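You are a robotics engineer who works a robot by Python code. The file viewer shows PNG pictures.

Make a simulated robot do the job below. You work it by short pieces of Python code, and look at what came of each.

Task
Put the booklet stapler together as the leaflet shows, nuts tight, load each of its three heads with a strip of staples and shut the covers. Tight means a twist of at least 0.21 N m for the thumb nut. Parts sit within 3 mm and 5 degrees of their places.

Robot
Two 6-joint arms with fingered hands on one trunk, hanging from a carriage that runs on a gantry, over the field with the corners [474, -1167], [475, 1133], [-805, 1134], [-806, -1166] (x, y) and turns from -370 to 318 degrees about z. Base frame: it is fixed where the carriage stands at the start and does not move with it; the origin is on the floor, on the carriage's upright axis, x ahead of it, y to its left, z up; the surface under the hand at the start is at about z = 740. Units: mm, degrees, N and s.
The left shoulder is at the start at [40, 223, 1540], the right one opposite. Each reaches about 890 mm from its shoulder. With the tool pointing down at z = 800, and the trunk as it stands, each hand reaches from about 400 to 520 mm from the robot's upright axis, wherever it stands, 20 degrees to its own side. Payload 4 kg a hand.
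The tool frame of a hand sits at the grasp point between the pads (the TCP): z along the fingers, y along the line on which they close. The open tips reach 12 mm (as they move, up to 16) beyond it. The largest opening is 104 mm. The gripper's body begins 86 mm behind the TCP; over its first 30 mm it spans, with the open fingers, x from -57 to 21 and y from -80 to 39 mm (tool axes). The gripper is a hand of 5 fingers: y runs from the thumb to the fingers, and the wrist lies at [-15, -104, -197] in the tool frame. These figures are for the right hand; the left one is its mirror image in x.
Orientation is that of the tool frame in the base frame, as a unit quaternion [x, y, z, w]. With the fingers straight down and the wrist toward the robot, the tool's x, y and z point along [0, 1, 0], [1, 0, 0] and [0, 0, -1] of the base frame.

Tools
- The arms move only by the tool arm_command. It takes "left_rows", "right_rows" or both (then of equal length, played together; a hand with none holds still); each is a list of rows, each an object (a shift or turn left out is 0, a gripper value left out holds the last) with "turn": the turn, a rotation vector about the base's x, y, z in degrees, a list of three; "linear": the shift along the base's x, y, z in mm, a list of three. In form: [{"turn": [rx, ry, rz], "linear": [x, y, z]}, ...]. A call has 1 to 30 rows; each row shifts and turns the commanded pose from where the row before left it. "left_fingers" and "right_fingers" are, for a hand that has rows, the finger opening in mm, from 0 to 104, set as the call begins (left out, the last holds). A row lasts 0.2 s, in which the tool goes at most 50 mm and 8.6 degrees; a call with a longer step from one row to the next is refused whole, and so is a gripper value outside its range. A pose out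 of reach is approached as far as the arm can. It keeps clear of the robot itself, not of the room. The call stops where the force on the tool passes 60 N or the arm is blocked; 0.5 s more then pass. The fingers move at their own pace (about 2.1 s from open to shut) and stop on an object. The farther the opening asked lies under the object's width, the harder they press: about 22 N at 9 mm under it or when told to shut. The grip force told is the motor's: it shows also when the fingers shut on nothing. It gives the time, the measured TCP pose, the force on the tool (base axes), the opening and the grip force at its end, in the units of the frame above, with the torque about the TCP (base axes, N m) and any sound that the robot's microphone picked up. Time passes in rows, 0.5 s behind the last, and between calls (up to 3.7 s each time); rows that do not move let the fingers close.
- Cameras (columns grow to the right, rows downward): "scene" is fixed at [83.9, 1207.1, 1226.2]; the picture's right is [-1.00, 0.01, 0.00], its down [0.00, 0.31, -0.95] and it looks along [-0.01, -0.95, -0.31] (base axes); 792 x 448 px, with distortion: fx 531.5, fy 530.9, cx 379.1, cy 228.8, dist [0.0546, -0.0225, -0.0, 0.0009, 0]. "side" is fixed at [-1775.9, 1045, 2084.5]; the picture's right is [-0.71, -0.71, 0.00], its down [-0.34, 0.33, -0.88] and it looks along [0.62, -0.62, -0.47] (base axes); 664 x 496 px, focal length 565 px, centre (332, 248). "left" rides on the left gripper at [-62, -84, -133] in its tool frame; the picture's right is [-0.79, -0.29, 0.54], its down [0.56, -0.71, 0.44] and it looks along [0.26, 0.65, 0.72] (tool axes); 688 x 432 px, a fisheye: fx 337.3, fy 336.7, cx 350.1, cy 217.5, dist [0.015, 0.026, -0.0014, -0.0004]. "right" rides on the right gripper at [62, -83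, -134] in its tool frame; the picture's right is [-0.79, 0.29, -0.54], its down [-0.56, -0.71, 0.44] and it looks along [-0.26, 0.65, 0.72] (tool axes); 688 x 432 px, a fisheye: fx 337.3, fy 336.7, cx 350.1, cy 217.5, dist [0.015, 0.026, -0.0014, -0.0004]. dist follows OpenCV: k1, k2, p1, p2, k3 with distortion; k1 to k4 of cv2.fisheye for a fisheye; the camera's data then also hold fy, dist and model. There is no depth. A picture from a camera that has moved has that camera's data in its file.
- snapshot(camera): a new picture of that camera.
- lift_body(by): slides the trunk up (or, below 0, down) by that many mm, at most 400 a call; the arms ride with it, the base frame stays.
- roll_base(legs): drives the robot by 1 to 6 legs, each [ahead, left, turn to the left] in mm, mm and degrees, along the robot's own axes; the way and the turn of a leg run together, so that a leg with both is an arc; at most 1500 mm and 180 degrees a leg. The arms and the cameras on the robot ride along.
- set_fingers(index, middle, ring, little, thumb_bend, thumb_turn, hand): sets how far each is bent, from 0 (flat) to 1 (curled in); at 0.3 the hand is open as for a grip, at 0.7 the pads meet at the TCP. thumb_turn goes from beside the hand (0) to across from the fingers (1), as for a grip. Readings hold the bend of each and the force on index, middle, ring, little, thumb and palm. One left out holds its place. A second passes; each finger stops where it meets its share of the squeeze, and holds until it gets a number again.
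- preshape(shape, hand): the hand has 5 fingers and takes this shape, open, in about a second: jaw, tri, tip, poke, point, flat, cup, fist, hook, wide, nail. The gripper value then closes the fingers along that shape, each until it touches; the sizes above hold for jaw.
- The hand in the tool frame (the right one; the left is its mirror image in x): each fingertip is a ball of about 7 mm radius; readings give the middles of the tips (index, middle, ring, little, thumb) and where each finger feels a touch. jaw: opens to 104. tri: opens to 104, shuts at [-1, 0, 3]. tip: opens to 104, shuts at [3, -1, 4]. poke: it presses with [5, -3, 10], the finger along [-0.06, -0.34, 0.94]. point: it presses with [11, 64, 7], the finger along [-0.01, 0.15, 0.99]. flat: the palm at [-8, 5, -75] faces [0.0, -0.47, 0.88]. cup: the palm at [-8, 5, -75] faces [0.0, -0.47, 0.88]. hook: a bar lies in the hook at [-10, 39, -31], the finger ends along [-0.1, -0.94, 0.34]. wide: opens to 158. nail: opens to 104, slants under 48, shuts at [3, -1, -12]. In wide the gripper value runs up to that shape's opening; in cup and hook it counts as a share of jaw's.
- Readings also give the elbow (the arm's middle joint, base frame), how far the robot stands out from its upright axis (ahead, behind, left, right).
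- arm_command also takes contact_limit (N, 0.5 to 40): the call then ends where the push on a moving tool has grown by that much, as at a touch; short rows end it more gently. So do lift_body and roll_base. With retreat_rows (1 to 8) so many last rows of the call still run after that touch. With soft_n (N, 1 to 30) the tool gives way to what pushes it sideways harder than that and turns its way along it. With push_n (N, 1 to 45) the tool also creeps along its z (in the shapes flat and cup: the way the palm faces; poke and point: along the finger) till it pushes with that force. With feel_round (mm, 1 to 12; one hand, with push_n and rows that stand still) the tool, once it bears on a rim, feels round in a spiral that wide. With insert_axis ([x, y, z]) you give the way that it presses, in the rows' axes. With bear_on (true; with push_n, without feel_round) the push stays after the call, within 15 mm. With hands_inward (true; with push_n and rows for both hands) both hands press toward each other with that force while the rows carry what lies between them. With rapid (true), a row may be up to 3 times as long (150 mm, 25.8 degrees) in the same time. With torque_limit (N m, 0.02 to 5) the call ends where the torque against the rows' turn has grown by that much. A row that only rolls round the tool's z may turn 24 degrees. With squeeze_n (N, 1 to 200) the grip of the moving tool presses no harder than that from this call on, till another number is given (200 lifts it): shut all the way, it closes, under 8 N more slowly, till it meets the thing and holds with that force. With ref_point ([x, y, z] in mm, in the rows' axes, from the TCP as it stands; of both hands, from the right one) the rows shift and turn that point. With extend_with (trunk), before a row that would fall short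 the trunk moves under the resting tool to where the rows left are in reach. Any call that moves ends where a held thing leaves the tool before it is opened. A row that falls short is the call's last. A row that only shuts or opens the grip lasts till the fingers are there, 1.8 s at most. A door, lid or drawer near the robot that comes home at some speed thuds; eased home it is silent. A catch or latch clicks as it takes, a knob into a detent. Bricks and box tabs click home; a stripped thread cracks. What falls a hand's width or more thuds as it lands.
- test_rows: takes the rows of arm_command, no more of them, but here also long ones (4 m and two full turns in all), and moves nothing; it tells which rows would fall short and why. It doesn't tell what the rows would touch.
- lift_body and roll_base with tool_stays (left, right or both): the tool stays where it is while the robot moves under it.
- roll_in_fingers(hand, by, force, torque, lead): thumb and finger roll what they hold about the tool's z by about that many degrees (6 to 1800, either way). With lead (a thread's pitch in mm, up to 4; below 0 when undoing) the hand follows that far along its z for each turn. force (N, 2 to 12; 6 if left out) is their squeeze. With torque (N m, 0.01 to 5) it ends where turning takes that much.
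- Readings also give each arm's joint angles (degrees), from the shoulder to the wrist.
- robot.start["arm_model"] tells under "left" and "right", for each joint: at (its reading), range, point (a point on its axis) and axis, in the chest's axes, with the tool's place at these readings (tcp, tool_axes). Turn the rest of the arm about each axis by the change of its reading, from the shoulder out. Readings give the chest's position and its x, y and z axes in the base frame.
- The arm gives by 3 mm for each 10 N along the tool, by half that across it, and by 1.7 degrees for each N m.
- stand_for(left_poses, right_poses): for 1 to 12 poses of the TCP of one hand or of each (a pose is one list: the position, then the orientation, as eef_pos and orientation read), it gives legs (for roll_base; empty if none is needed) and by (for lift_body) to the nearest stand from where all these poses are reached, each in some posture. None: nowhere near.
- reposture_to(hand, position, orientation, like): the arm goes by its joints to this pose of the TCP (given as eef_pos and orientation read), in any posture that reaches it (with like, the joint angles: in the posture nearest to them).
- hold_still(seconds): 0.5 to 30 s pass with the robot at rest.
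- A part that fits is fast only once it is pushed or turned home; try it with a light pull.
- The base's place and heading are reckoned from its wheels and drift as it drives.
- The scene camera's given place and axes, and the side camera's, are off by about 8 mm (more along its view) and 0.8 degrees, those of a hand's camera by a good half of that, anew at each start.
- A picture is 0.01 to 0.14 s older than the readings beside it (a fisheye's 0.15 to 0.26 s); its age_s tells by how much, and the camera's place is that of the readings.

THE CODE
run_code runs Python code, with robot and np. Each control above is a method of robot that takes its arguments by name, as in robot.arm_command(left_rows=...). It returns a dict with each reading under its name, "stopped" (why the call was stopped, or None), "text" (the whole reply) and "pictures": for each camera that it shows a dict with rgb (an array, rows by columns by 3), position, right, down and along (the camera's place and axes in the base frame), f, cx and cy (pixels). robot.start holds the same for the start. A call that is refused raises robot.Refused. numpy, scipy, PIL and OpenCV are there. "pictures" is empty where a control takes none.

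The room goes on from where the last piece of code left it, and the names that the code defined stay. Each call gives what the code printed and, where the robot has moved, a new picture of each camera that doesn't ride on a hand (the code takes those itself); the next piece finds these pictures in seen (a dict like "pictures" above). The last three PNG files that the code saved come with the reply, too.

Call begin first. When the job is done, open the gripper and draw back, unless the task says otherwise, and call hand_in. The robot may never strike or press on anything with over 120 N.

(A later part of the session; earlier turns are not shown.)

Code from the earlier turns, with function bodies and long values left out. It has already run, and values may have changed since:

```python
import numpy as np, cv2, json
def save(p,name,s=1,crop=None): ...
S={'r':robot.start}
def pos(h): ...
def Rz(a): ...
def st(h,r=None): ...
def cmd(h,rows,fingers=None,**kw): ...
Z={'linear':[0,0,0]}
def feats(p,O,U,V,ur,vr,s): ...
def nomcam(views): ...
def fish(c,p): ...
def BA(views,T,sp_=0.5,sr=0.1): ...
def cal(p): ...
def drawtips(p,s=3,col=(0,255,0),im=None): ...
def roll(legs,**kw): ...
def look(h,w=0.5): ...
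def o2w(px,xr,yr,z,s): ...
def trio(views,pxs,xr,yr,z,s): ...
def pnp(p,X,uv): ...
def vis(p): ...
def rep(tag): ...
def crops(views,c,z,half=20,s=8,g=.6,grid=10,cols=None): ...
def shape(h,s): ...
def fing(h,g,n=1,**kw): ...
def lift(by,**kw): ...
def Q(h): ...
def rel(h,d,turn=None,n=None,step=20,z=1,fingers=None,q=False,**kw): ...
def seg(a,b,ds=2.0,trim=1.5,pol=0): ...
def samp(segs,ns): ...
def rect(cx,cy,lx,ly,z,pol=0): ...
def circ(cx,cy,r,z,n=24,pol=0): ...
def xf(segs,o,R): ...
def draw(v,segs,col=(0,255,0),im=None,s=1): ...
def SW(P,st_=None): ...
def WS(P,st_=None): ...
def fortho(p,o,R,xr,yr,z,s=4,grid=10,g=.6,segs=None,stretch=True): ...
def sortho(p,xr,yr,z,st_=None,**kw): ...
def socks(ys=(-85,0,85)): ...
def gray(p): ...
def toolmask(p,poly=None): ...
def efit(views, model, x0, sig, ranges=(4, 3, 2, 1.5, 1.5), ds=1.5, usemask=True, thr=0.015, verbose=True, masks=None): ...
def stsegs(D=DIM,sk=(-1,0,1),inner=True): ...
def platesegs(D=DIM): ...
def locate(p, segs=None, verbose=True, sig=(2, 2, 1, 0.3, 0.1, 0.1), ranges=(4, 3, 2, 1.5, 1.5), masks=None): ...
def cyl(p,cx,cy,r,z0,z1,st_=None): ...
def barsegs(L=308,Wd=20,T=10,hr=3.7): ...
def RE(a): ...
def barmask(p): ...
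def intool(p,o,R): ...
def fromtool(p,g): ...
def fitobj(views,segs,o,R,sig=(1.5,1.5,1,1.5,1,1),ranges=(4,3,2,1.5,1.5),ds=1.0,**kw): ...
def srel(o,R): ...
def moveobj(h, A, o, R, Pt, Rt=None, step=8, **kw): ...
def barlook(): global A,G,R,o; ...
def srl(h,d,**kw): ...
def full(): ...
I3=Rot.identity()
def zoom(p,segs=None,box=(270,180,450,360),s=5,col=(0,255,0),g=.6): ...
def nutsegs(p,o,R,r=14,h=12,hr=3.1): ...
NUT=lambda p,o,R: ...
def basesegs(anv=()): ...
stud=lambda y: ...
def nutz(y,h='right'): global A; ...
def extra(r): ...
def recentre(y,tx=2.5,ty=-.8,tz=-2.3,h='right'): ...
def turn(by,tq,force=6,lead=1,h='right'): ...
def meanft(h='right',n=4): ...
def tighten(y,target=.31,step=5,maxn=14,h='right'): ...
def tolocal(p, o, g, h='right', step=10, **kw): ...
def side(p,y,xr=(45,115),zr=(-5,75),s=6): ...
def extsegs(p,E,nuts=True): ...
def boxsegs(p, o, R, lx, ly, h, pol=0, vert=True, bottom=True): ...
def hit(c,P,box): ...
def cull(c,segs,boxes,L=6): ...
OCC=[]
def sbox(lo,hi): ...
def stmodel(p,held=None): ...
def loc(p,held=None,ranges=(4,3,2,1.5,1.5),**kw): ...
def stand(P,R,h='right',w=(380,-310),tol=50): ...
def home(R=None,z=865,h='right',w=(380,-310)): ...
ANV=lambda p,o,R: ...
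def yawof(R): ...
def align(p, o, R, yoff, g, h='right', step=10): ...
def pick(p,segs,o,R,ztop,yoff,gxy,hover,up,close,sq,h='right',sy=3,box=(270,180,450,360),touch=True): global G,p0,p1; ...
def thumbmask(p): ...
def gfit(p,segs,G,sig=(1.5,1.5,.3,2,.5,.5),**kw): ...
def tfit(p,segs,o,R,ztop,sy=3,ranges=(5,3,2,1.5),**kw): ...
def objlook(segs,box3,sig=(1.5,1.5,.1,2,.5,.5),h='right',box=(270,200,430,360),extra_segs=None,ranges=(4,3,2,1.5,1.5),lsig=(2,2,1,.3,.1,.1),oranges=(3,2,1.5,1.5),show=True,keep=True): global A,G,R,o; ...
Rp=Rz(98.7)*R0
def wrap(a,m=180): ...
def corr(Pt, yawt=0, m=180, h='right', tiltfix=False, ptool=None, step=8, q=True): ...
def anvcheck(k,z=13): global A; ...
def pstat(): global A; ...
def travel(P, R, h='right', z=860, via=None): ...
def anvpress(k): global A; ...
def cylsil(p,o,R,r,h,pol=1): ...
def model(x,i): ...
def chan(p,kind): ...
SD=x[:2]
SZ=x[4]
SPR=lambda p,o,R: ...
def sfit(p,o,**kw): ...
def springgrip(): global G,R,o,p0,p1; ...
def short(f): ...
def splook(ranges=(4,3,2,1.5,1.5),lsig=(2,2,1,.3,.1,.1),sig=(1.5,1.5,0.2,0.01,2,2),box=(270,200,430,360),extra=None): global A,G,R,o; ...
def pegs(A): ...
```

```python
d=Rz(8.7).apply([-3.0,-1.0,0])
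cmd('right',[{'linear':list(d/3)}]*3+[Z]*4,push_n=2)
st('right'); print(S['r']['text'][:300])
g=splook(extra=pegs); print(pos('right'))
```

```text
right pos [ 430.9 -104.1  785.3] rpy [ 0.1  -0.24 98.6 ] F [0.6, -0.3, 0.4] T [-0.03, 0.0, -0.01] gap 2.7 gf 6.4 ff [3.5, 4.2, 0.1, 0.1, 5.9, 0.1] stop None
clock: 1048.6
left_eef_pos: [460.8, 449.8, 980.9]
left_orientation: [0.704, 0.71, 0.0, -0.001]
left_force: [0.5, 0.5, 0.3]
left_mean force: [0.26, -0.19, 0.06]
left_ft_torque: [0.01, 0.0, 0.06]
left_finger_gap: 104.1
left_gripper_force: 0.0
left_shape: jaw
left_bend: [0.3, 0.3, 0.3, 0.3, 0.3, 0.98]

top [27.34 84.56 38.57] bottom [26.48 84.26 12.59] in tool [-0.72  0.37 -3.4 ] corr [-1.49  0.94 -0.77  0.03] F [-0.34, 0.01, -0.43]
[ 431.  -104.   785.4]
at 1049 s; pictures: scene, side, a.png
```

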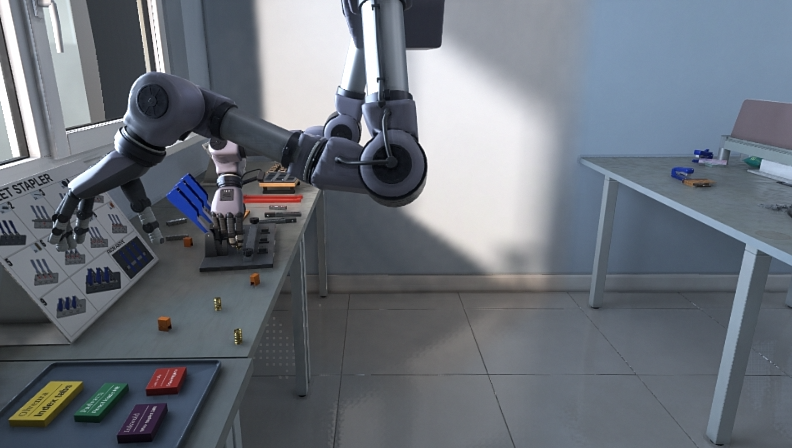

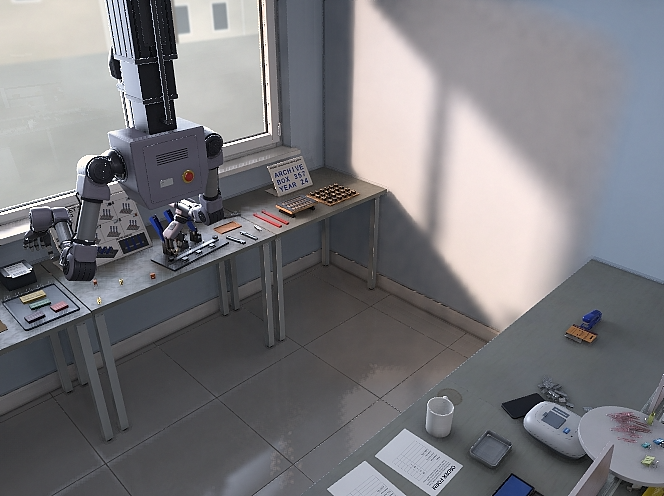

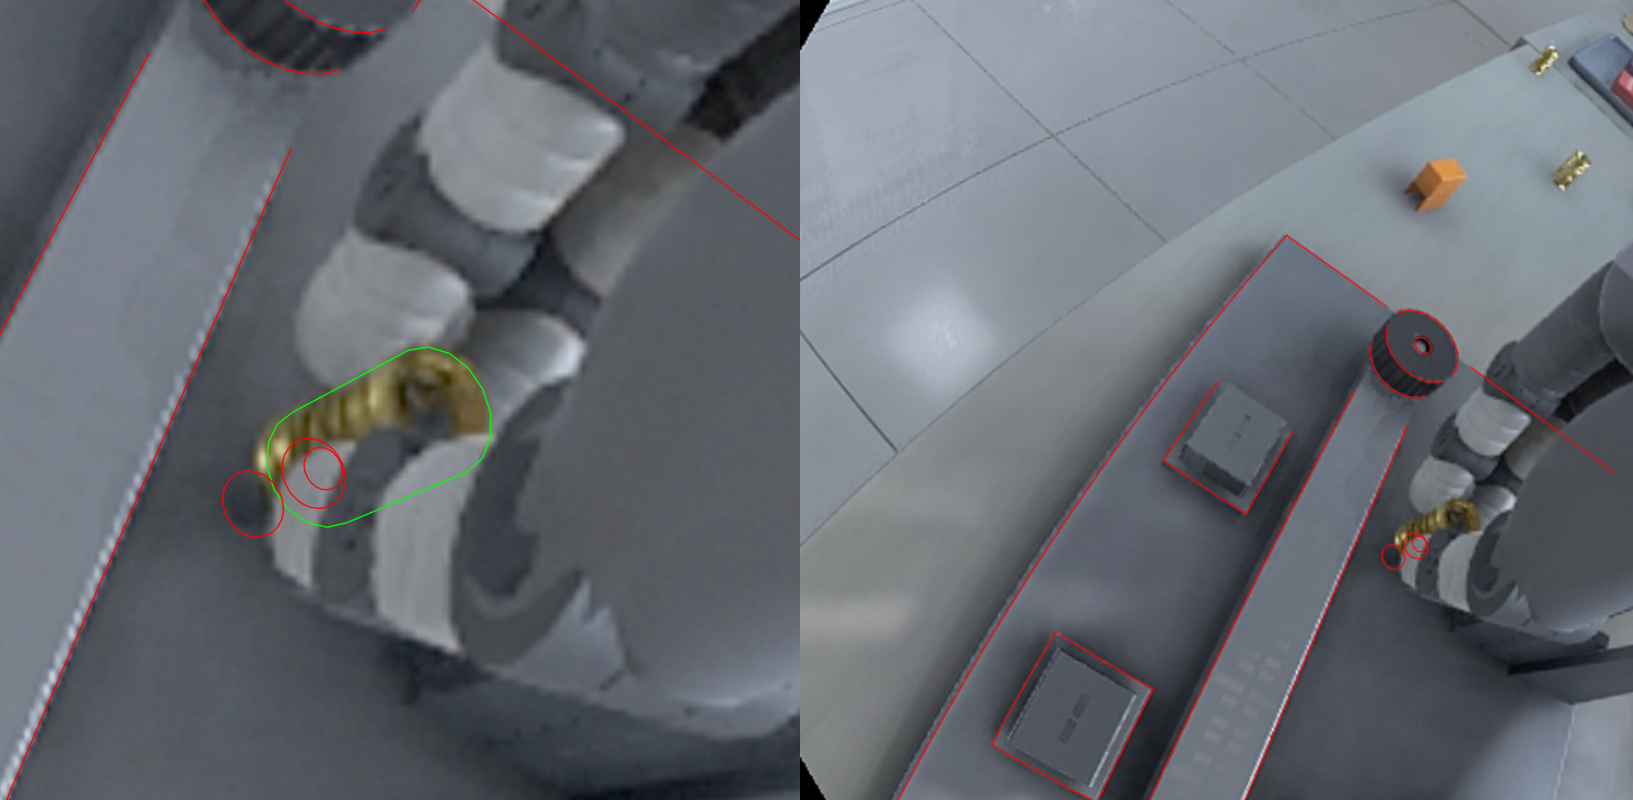

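```python
rel('right',[0.5,0.3,-15],n=10,contact_limit=3)
g=splook(extra=pegs); print(pos('right'))
```

```text
>> stopped in row 10 (right hand): the force on the tool changed by as much as was asked; the commanded pose now lies on the row's line, as far along as the tool got
right pos [ 433.5 -105.3  774.6] rpy [ 0.1  -0.24 98.6 ] F [-0.2, -0.1, 2.0] T [-0.02, 0.01, 0.01] gap 2.3 gf 6.1 ff [3.5, 4.2, 0.0, 0.0, 6.4, 0.0] stop stopped in row 10 (right hand): the force on the tool changed by as much as was asked; the commanded pose now lies on the row's line, as far along as the tool got
top [27.93 84.54 27.15] bottom [28.   85.    1.16] in tool [-0.66  0.54 -3.37] corr [ 0.26 -0.46 -0.28 -0.  ] F [-0.28, -0.85, 0.98]
[ 433.4 -105.5  774.5]
at 1052 s; pictures: scene, side, a.png
```

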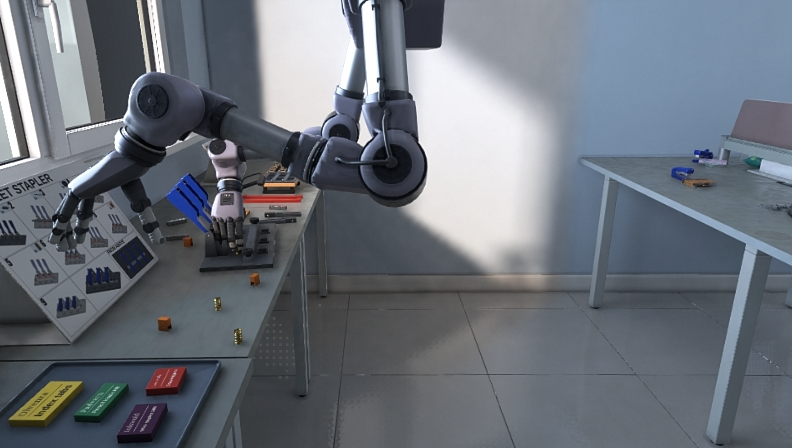

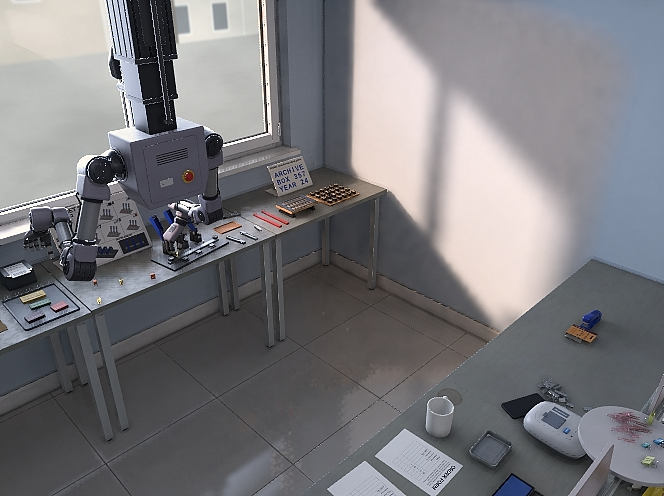

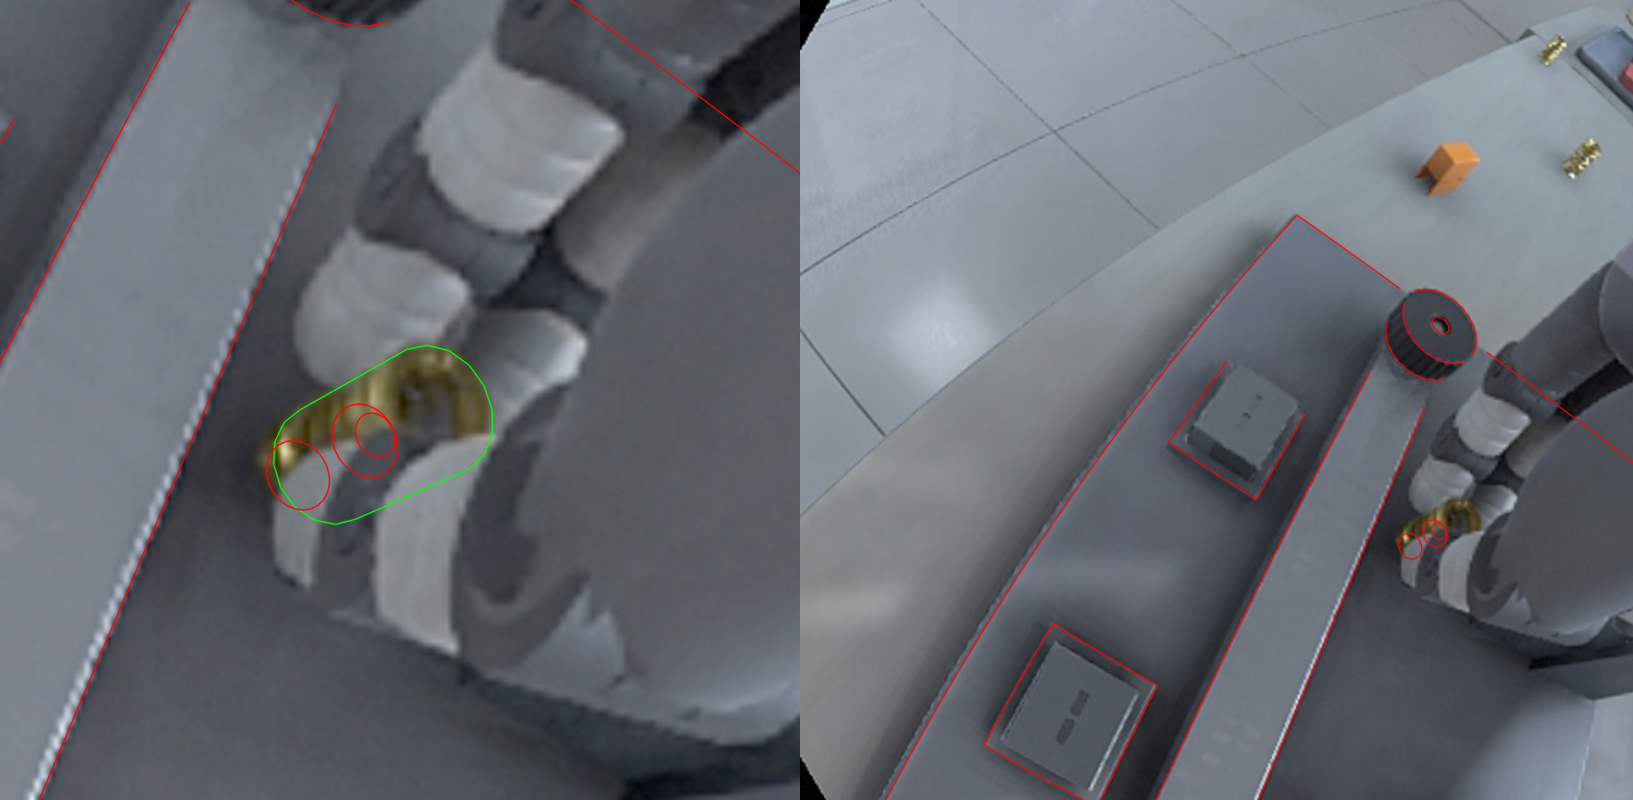

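```python
fing('right',26,n=4)
rel('right',[0,0,45],n=5)
p=look('right'); A=loc(p)
print(SD)
sg=cylsil(A,SW([27.5,85,28]),I3,6.65,28)
save(zoom(A,xf(sg,SW([27.5,85,28]),I3),box=(250,220,390,350),s=6),'a.png')
```

```text
right pos [ 433.  -104.3  819.1] rpy [-0.02 -0.23 98.6 ] F [-0.4, 0.5, 0.7] T [-0.01, -0.01, -0.01] gap 24.5 gf 0.2 ff [0.0, 0.0, 0.0, 0.1, 0.0, 0.0] stop None
[ 6.65 21.54]
at 1056 s; pictures: scene, side, a.png
```

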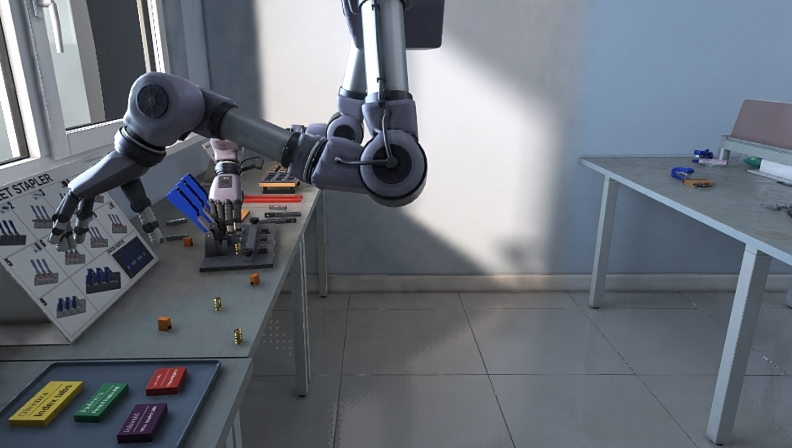

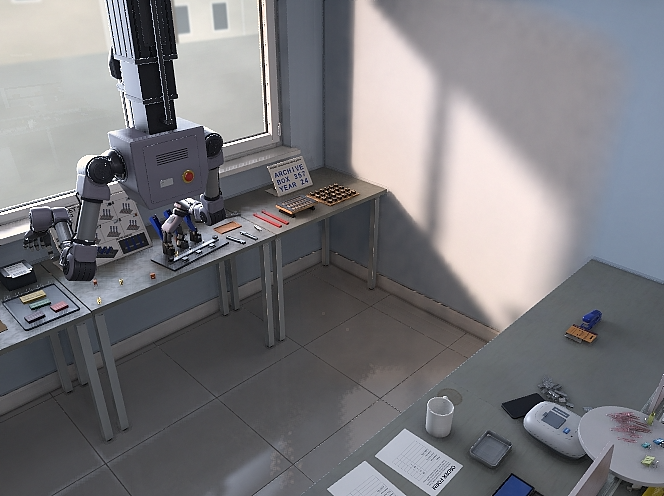

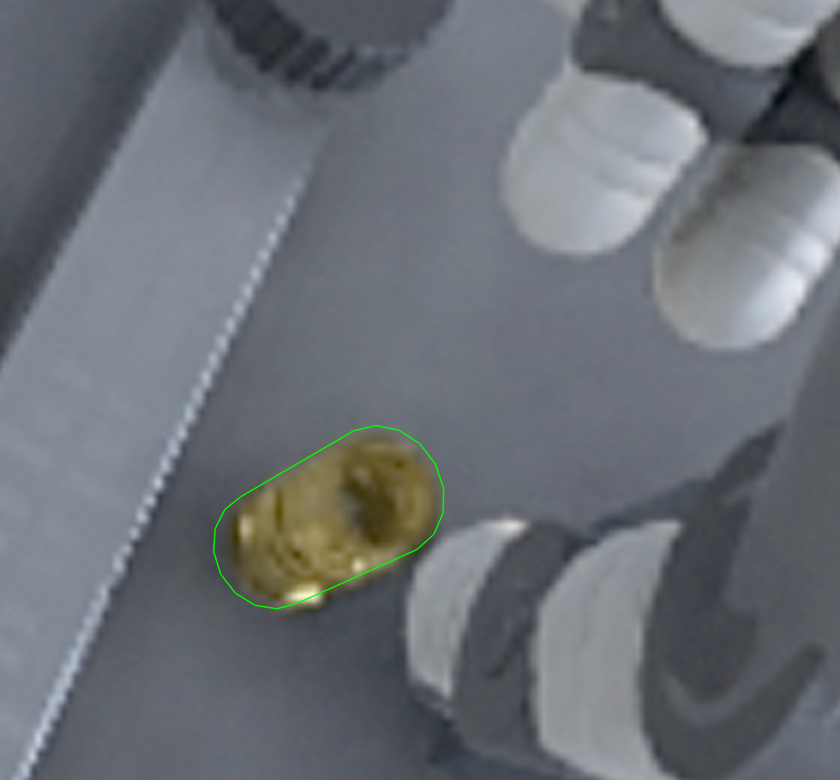

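```python
OCC.append(sbox((20,78,0),(35,92,28)))
fing('right',32,squeeze_n=6)
xy0=(403,195)
travel([xy0[0],xy0[1]-2,812],Rp)
p=look('right'); o,R=sfit(p,np.array([xy0[0],xy0[1],SZ]),ranges=(8,5,3,2,1.5))
print(o,intool(p,o,R)[0])
save(zoom(p,xf(SPR(p,o,R),o,R),box=(250,200,420,350),s=5),'a.png')
```

```text
base [43.5, 407.8, 0.3] None
right pos [401.2 192.9 809.6] rpy [-0.01 -0.11 98.83] F [0.9, 0.6, 0.0] T [0.04, -0.01, -0.01] gap 29.5 gf 0.1 ff [0.0, 0.1, 0.1, 0.0, 0.0, 0.0] stop None
[401.55 192.34 764.8 ] [-0.26 -0.6  44.9 ]
at 1063 s; pictures: scene, side, a.png
```

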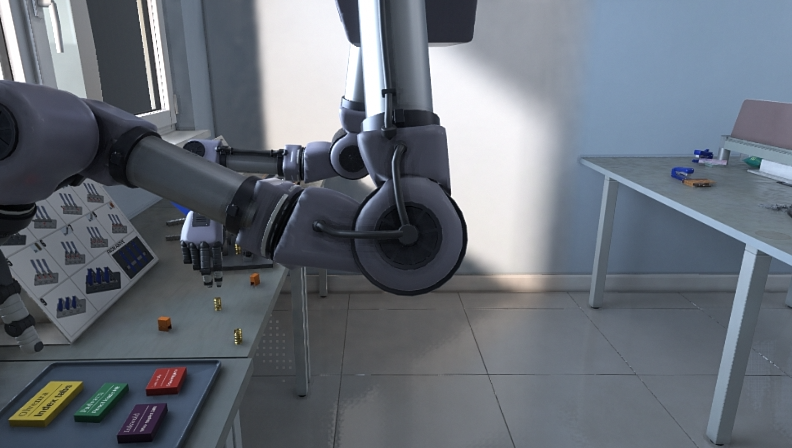

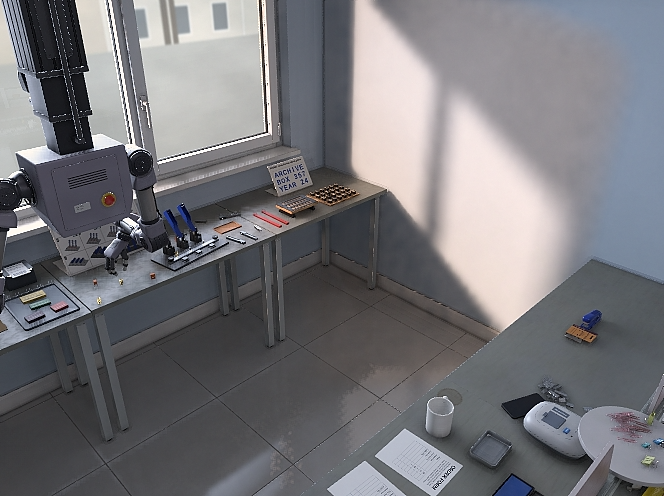

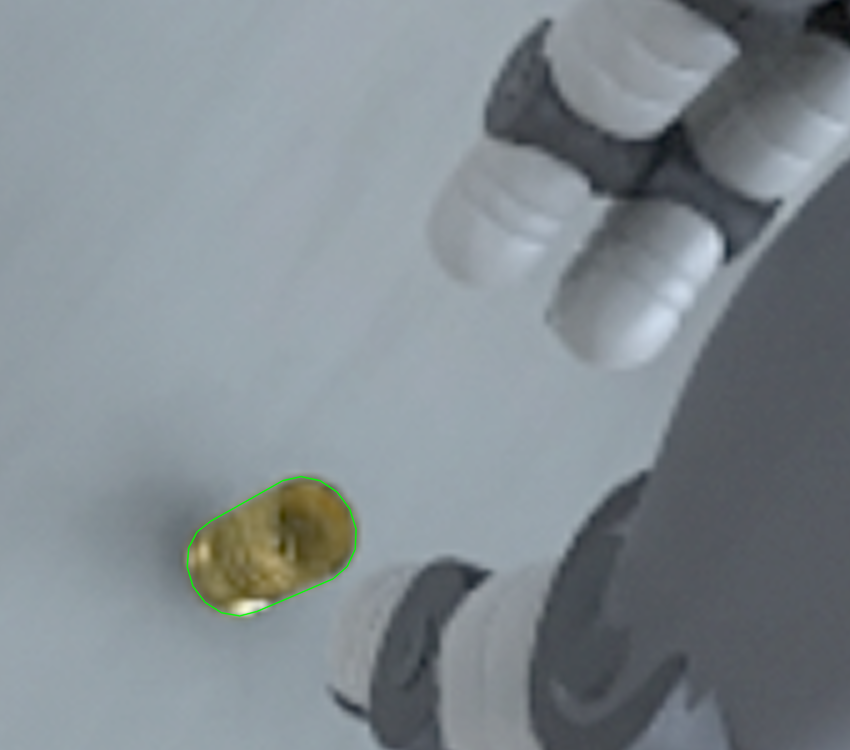

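```python
tolocal(p,o,[-.8,-.5,19],q=True)
p=look('right'); o,R=sfit(p,o); print(o,intool(p,o,R)[0])
springgrip()
```

```text
[402.89 193.06 765.  ] [-0.78  0.5  22.4 ]
before [ 0.34  0.02 -4.14]
right pos [403.  192.7 760.8] rpy [-0.01 -0.11 98.83] F [-0.1, -0.1, 0.4] T [0.0, 0.01, 0.0] gap 6.1 gf 5.5 ff [3.5, 3.1, 0.0, 0.0, 6.0, 0.0] stop None
gripped [-2.09  1.85 -4.41] [[5.6, 9.9, 3.9], [-10.1, 9.3, 4.6], [-26.9, -4.9, -65.1], [-43.1, -8.3, -69.3], [-0.1, -10.3, 3.1]]
right pos [401.5 194.  789.7] rpy [-0.12 -0.11 98.83] F [0.4, -0.2, 0.1] T [0.01, 0.0, 0.01] gap 6.1 gf 6.1 ff [3.4, 3.1, 0.0, 0.0, 5.8, 0.1] stop None
efit n [58] of [116] med px 0.21 x [ 0.22  0.39  0.03 -0.    2.09 -3.97] sd [0.2  0.29 0.2  0.01 0.83 1.61]
lifted [-2.37  2.2  -4.44] [-0.    2.09 -3.97]
at 1071 s; pictures: scene, side, b.png
```

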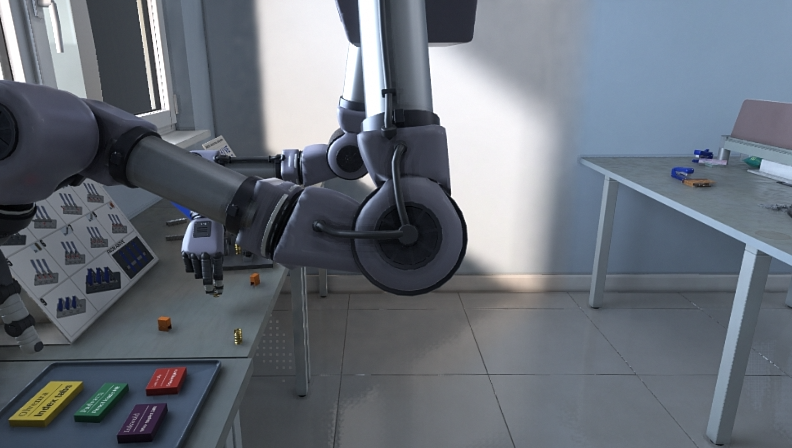

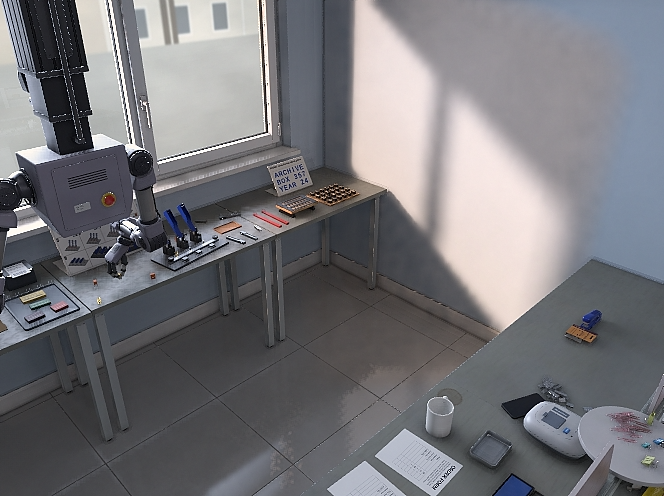

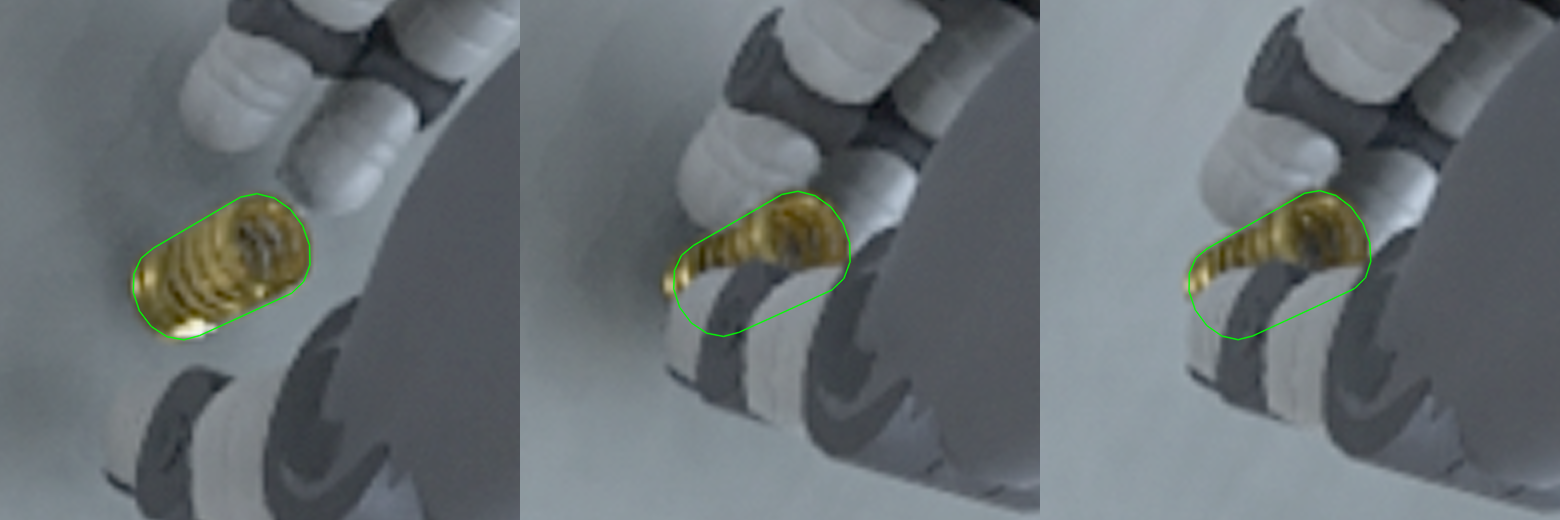

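```python
def spbot(): return WS(o+R.apply([0,0,-22]))
def spover(y):
    travel(SW([27.5,y,75]),Rp)
    splook(ranges=(8,5,3,2,1.5),lsig=(3,3,1,.5,.1,.1),sig=(1.5,1.5,.2,.01,3,3),extra=pegs)
    b=spbot(); srl('right',[27.5-b[0],y-b[1],46.5-WS(o)[2]],q=True,step=8)
    for i in range(4):
        splook(sig=(1.5,1.5,.2,.01,3,3),extra=pegs); b=spbot(); print('  bot',b)
        d=np.array([27.5-b[0],y-b[1],0])
        if np.linalg.norm(d)<0.8: break
        srl('right',d,q=True)
spover(0)
```

```text
base [41.2, 32.0, -0.2] None
base [98.0, 31.5, -0.2] None
right pos [ 445.  -187.4  828.2] rpy [-0.12 -0.11 98.72] F [0.1, 0.3, -0.8] T [-0.03, 0.01, 0.01] gap 4.8 gf 5.7 ff [3.8, 3.3, 0.0, 0.0, 6.0, 0.1] stop None
top [30.62  2.93 80.6 ] bottom [28.58  0.91 54.76] in tool [-2.61  1.78 -4.45] corr [-1.33 -0.59  1.27 -0.08] F [0.15, 0.01, -0.14]
top [28.95  1.18 47.79] bottom [26.88 -1.   21.96] in tool [-2.59  1.79 -4.45] corr [ 0.03  0.61 -1.03 -0.01] F [0.17, -0.4, 0.19]
  bot [27.2  -0.66 25.93]
at 1082 s; pictures: scene, side, a.png
```

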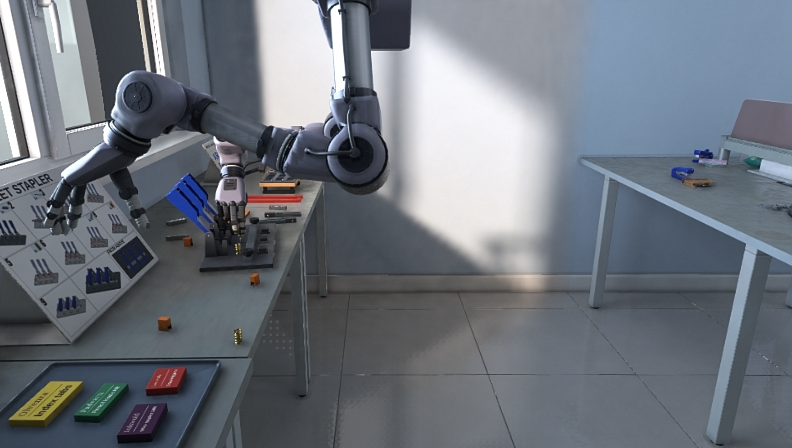

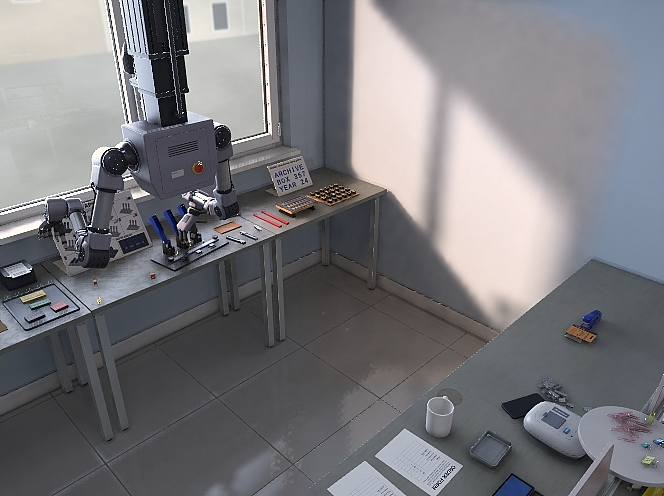

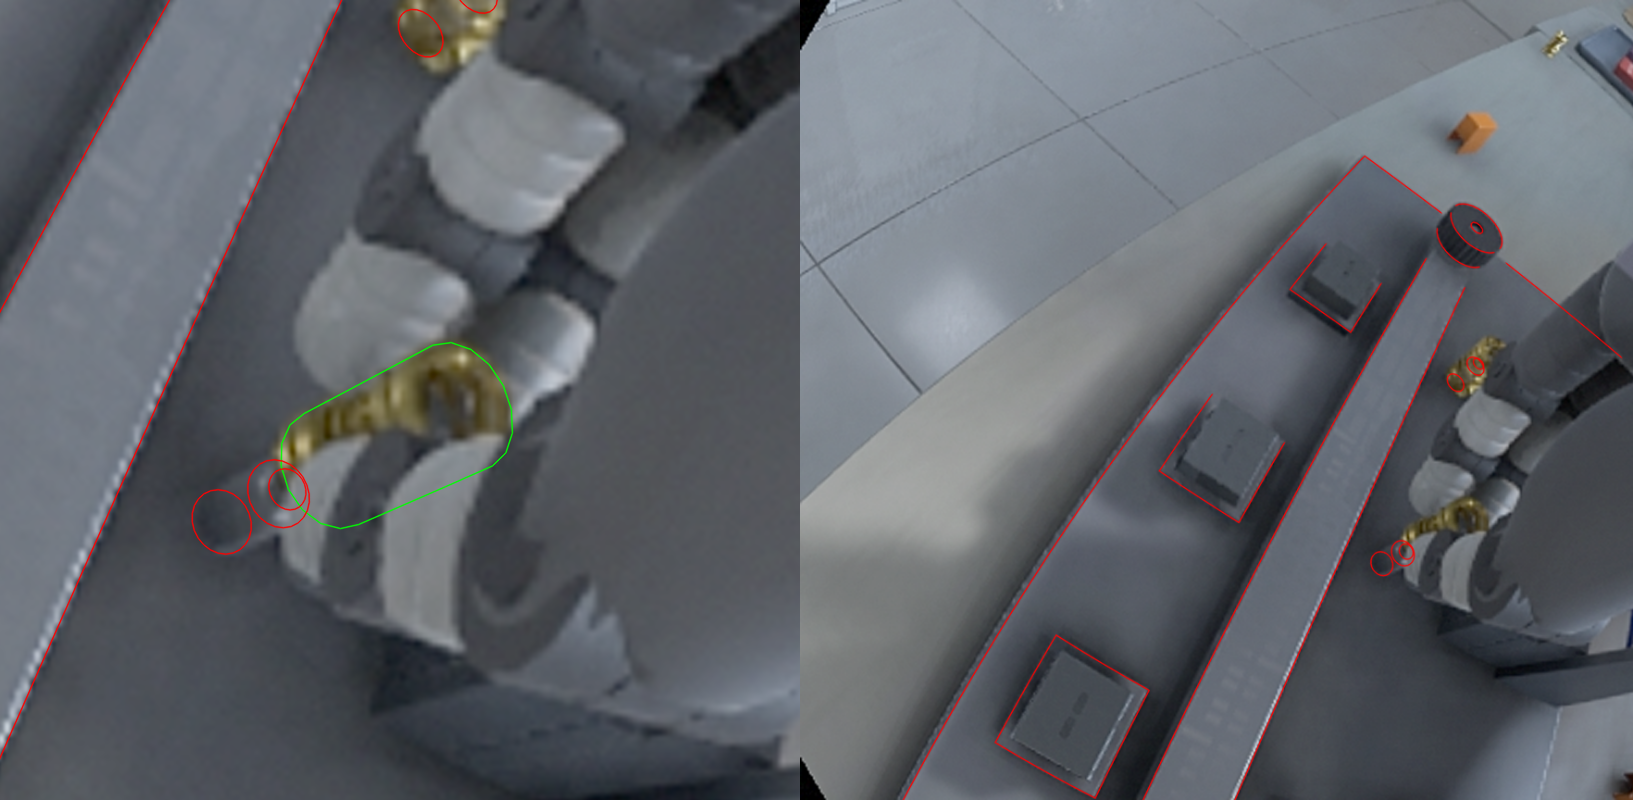

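```python
srl('right',[0,0,-11],n=8,contact_limit=2.0)
splook(sig=(1.5,1.5,.2,.01,3,3),extra=pegs); print(spbot(),pos('right'))
```

```text
>> stopped in row 9 (right hand): the force on the tool changed by as much as was asked; the commanded pose now lies on the row's line, as far along as the tool got
right pos [ 445.1 -188.4  782.2] rpy [-0.11  0.01 98.72] F [-0.7, -2.6, 0.3] T [0.01, -0.01, 0.01] gap 4.6 gf 5.9 ff [3.5, 2.4, 0.0, 0.0, 6.3, 0.1] stop stopped in row 9 (right hand): the force on the tool changed by as much as was asked; the commanded pose now lies on the row's line, as far along as the tool got
top [29.14  0.89 36.05] bottom [27.75  0.12 10.1 ] in tool [-2.39  0.99 -4.41] corr [-0.27 -0.05 -0.44 -0.03] F [0.13, -1.38, -0.05]
[27.97  0.24 14.09] [ 445.1 -188.3  782.2]
at 1085 s; pictures: scene, side, a.png
```

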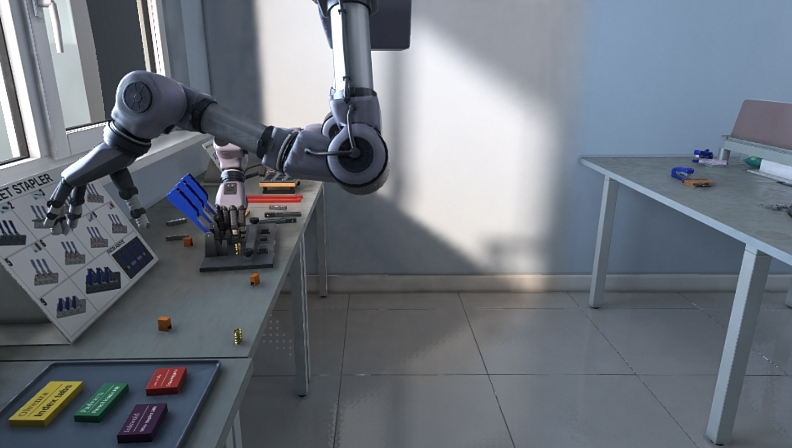

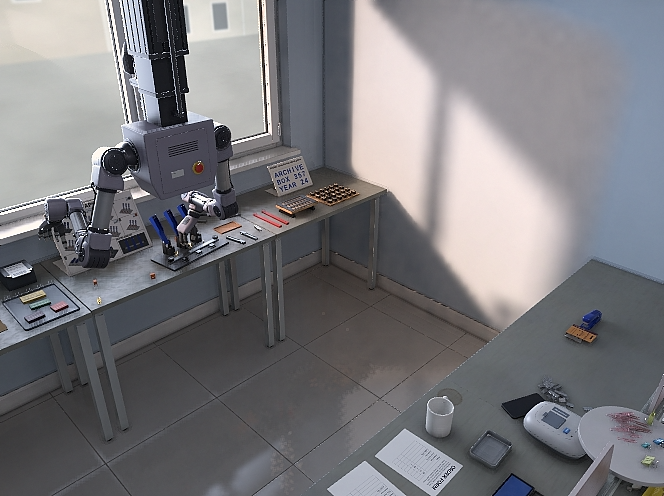

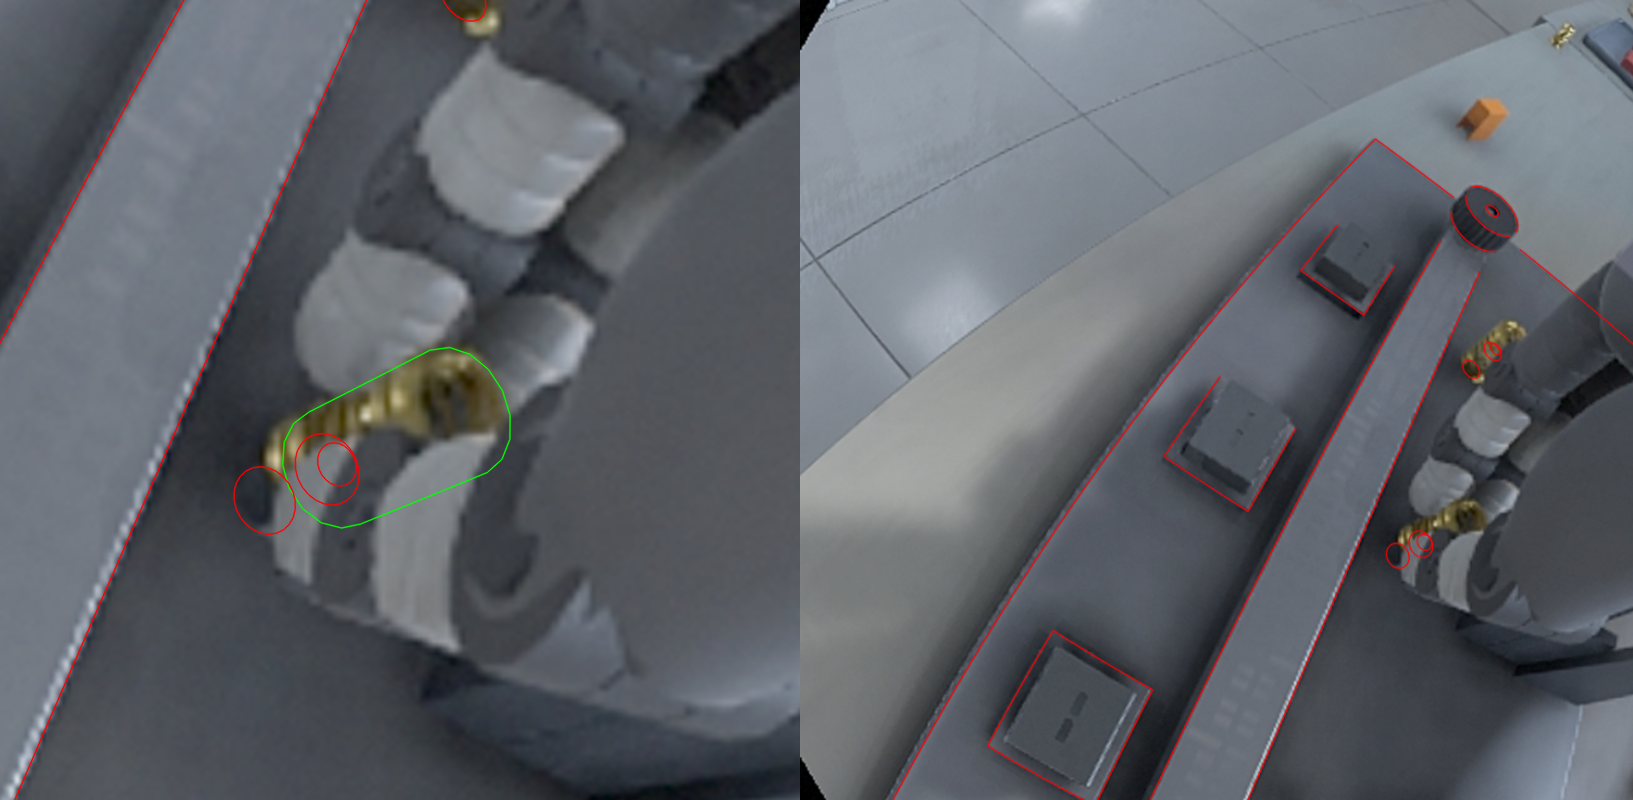

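```python
srl('right',[-1.3,-1.0,-3],n=3,contact_limit=4)
srl('right',[0,0,-11],n=8,contact_limit=3)
splook(sig=(1.5,1.5,.2,.01,3,3),extra=pegs); print(spbot(),pos('right'))
```

```text
right pos [ 443.5 -189.2  779.4] rpy [-0.12 -0.11 98.72] F [-0.9, -1.0, 0.4] T [-0.01, 0.03, -0.01] gap 4.6 gf 5.4 ff [3.4, 3.3, 0.0, 0.1, 6.2, 0.1] stop None
  >> stopped in row 8 (right hand): the force on the tool changed by as much as was asked; the commanded pose now lies on the row's line, as far along as the tool got
right pos [ 443.9 -189.9  773.3] rpy [-0.12 -0.11 98.72] F [-0.4, -1.8, -0.1] T [-0.01, 0.02, 0.02] gap 5.1 gf 5.9 ff [3.3, 2.9, 0.0, 0.0, 6.4, 0.0] stop stopped in row 8 (right hand): the force on the tool changed by as much as was asked; the commanded pose now lies on the row's line, as far along as the tool got
top [27.88  0.1  26.95] bottom [28.34  0.39  0.96] in tool [-2.12  1.12 -4.39] corr [-0.63 -0.59 -0.25 -0.03] F [-0.25, -1.85, 0.36]
[28.27  0.35  4.96] [ 443.9 -189.9  773.3]
at 1088 s; pictures: scene, side, a.png
```

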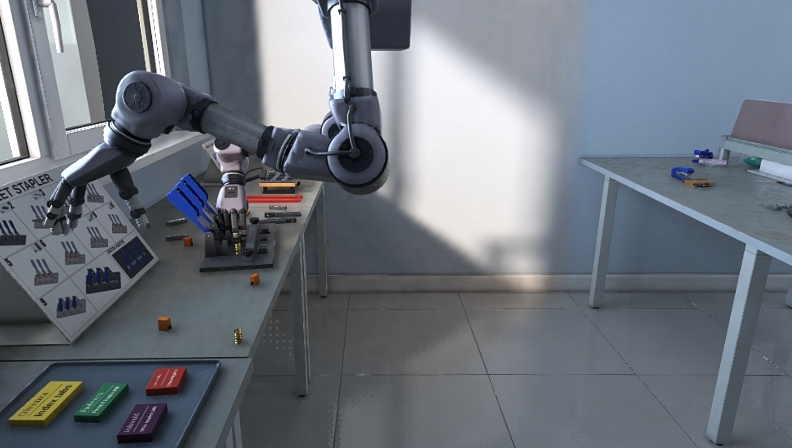

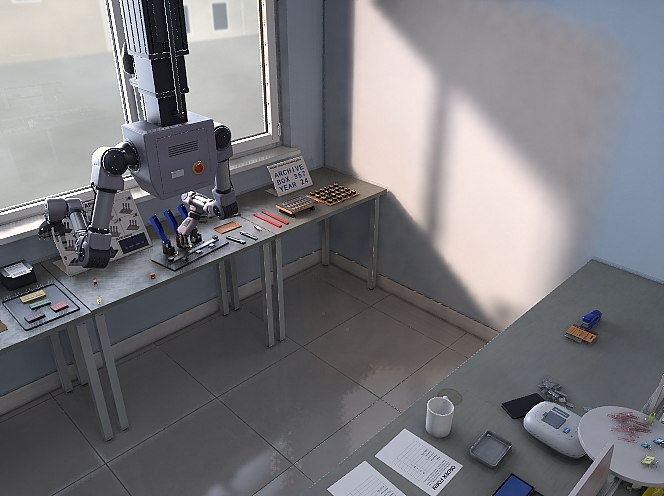

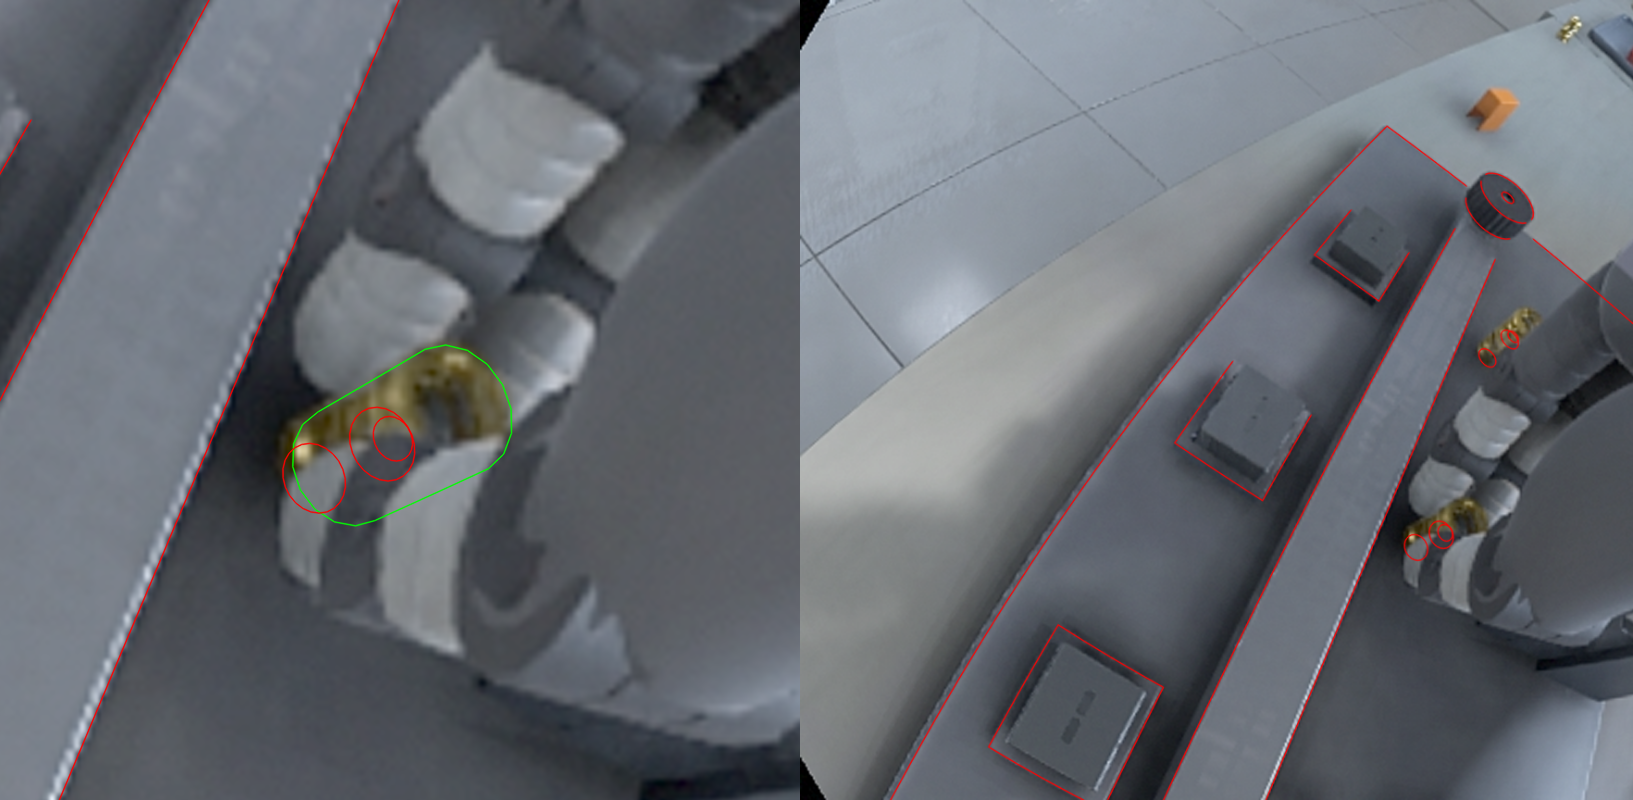

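```python
def spcheck(y):
    global A
    fing('right',26,n=4)
    rel('right',[0,0,45],n=5,q=True)
    p=look('right'); A=loc(p)
    oo=SW([27.5,y,26.3])
    save(zoom(A,xf(SPR(A,oo,I3),oo,I3),box=(250,220,390,350),s=4),'b.png')
    OCC.append(sbox((20,y-7,0),(35,y+7,28)))
spcheck(0)
fing('right',32,squeeze_n=6)
xy0=(326,333)
travel([xy0[0],xy0[1]-2,812],Rp)
p=look('right'); o,R=sfit(p,np.array([xy0[0],xy0[1],SZ]),ranges=(8,5,3,2,1.5))
print(o,intool(p,o,R)[0])
save(zoom(p,xf(SPR(p,o,R),o,R),box=(250,200,420,350),s=4),'a.png')
```

```text
base [-26.3, 533.0, 0.1] None
right pos [327.7 329.1 812.9] rpy [-0.01 -0.11 98.6 ] F [0.2, 0.2, -0.3] T [-0.02, -0.01, 0.0] gap 29.8 gf 0.1 ff [0.0, 0.0, 0.0, 0.0, 0.0, 0.0] stop None
[326.22 330.8  764.91] [ 0.97  1.47 48.09]
at 1100 s; pictures: scene, side, b.png, a.png
```

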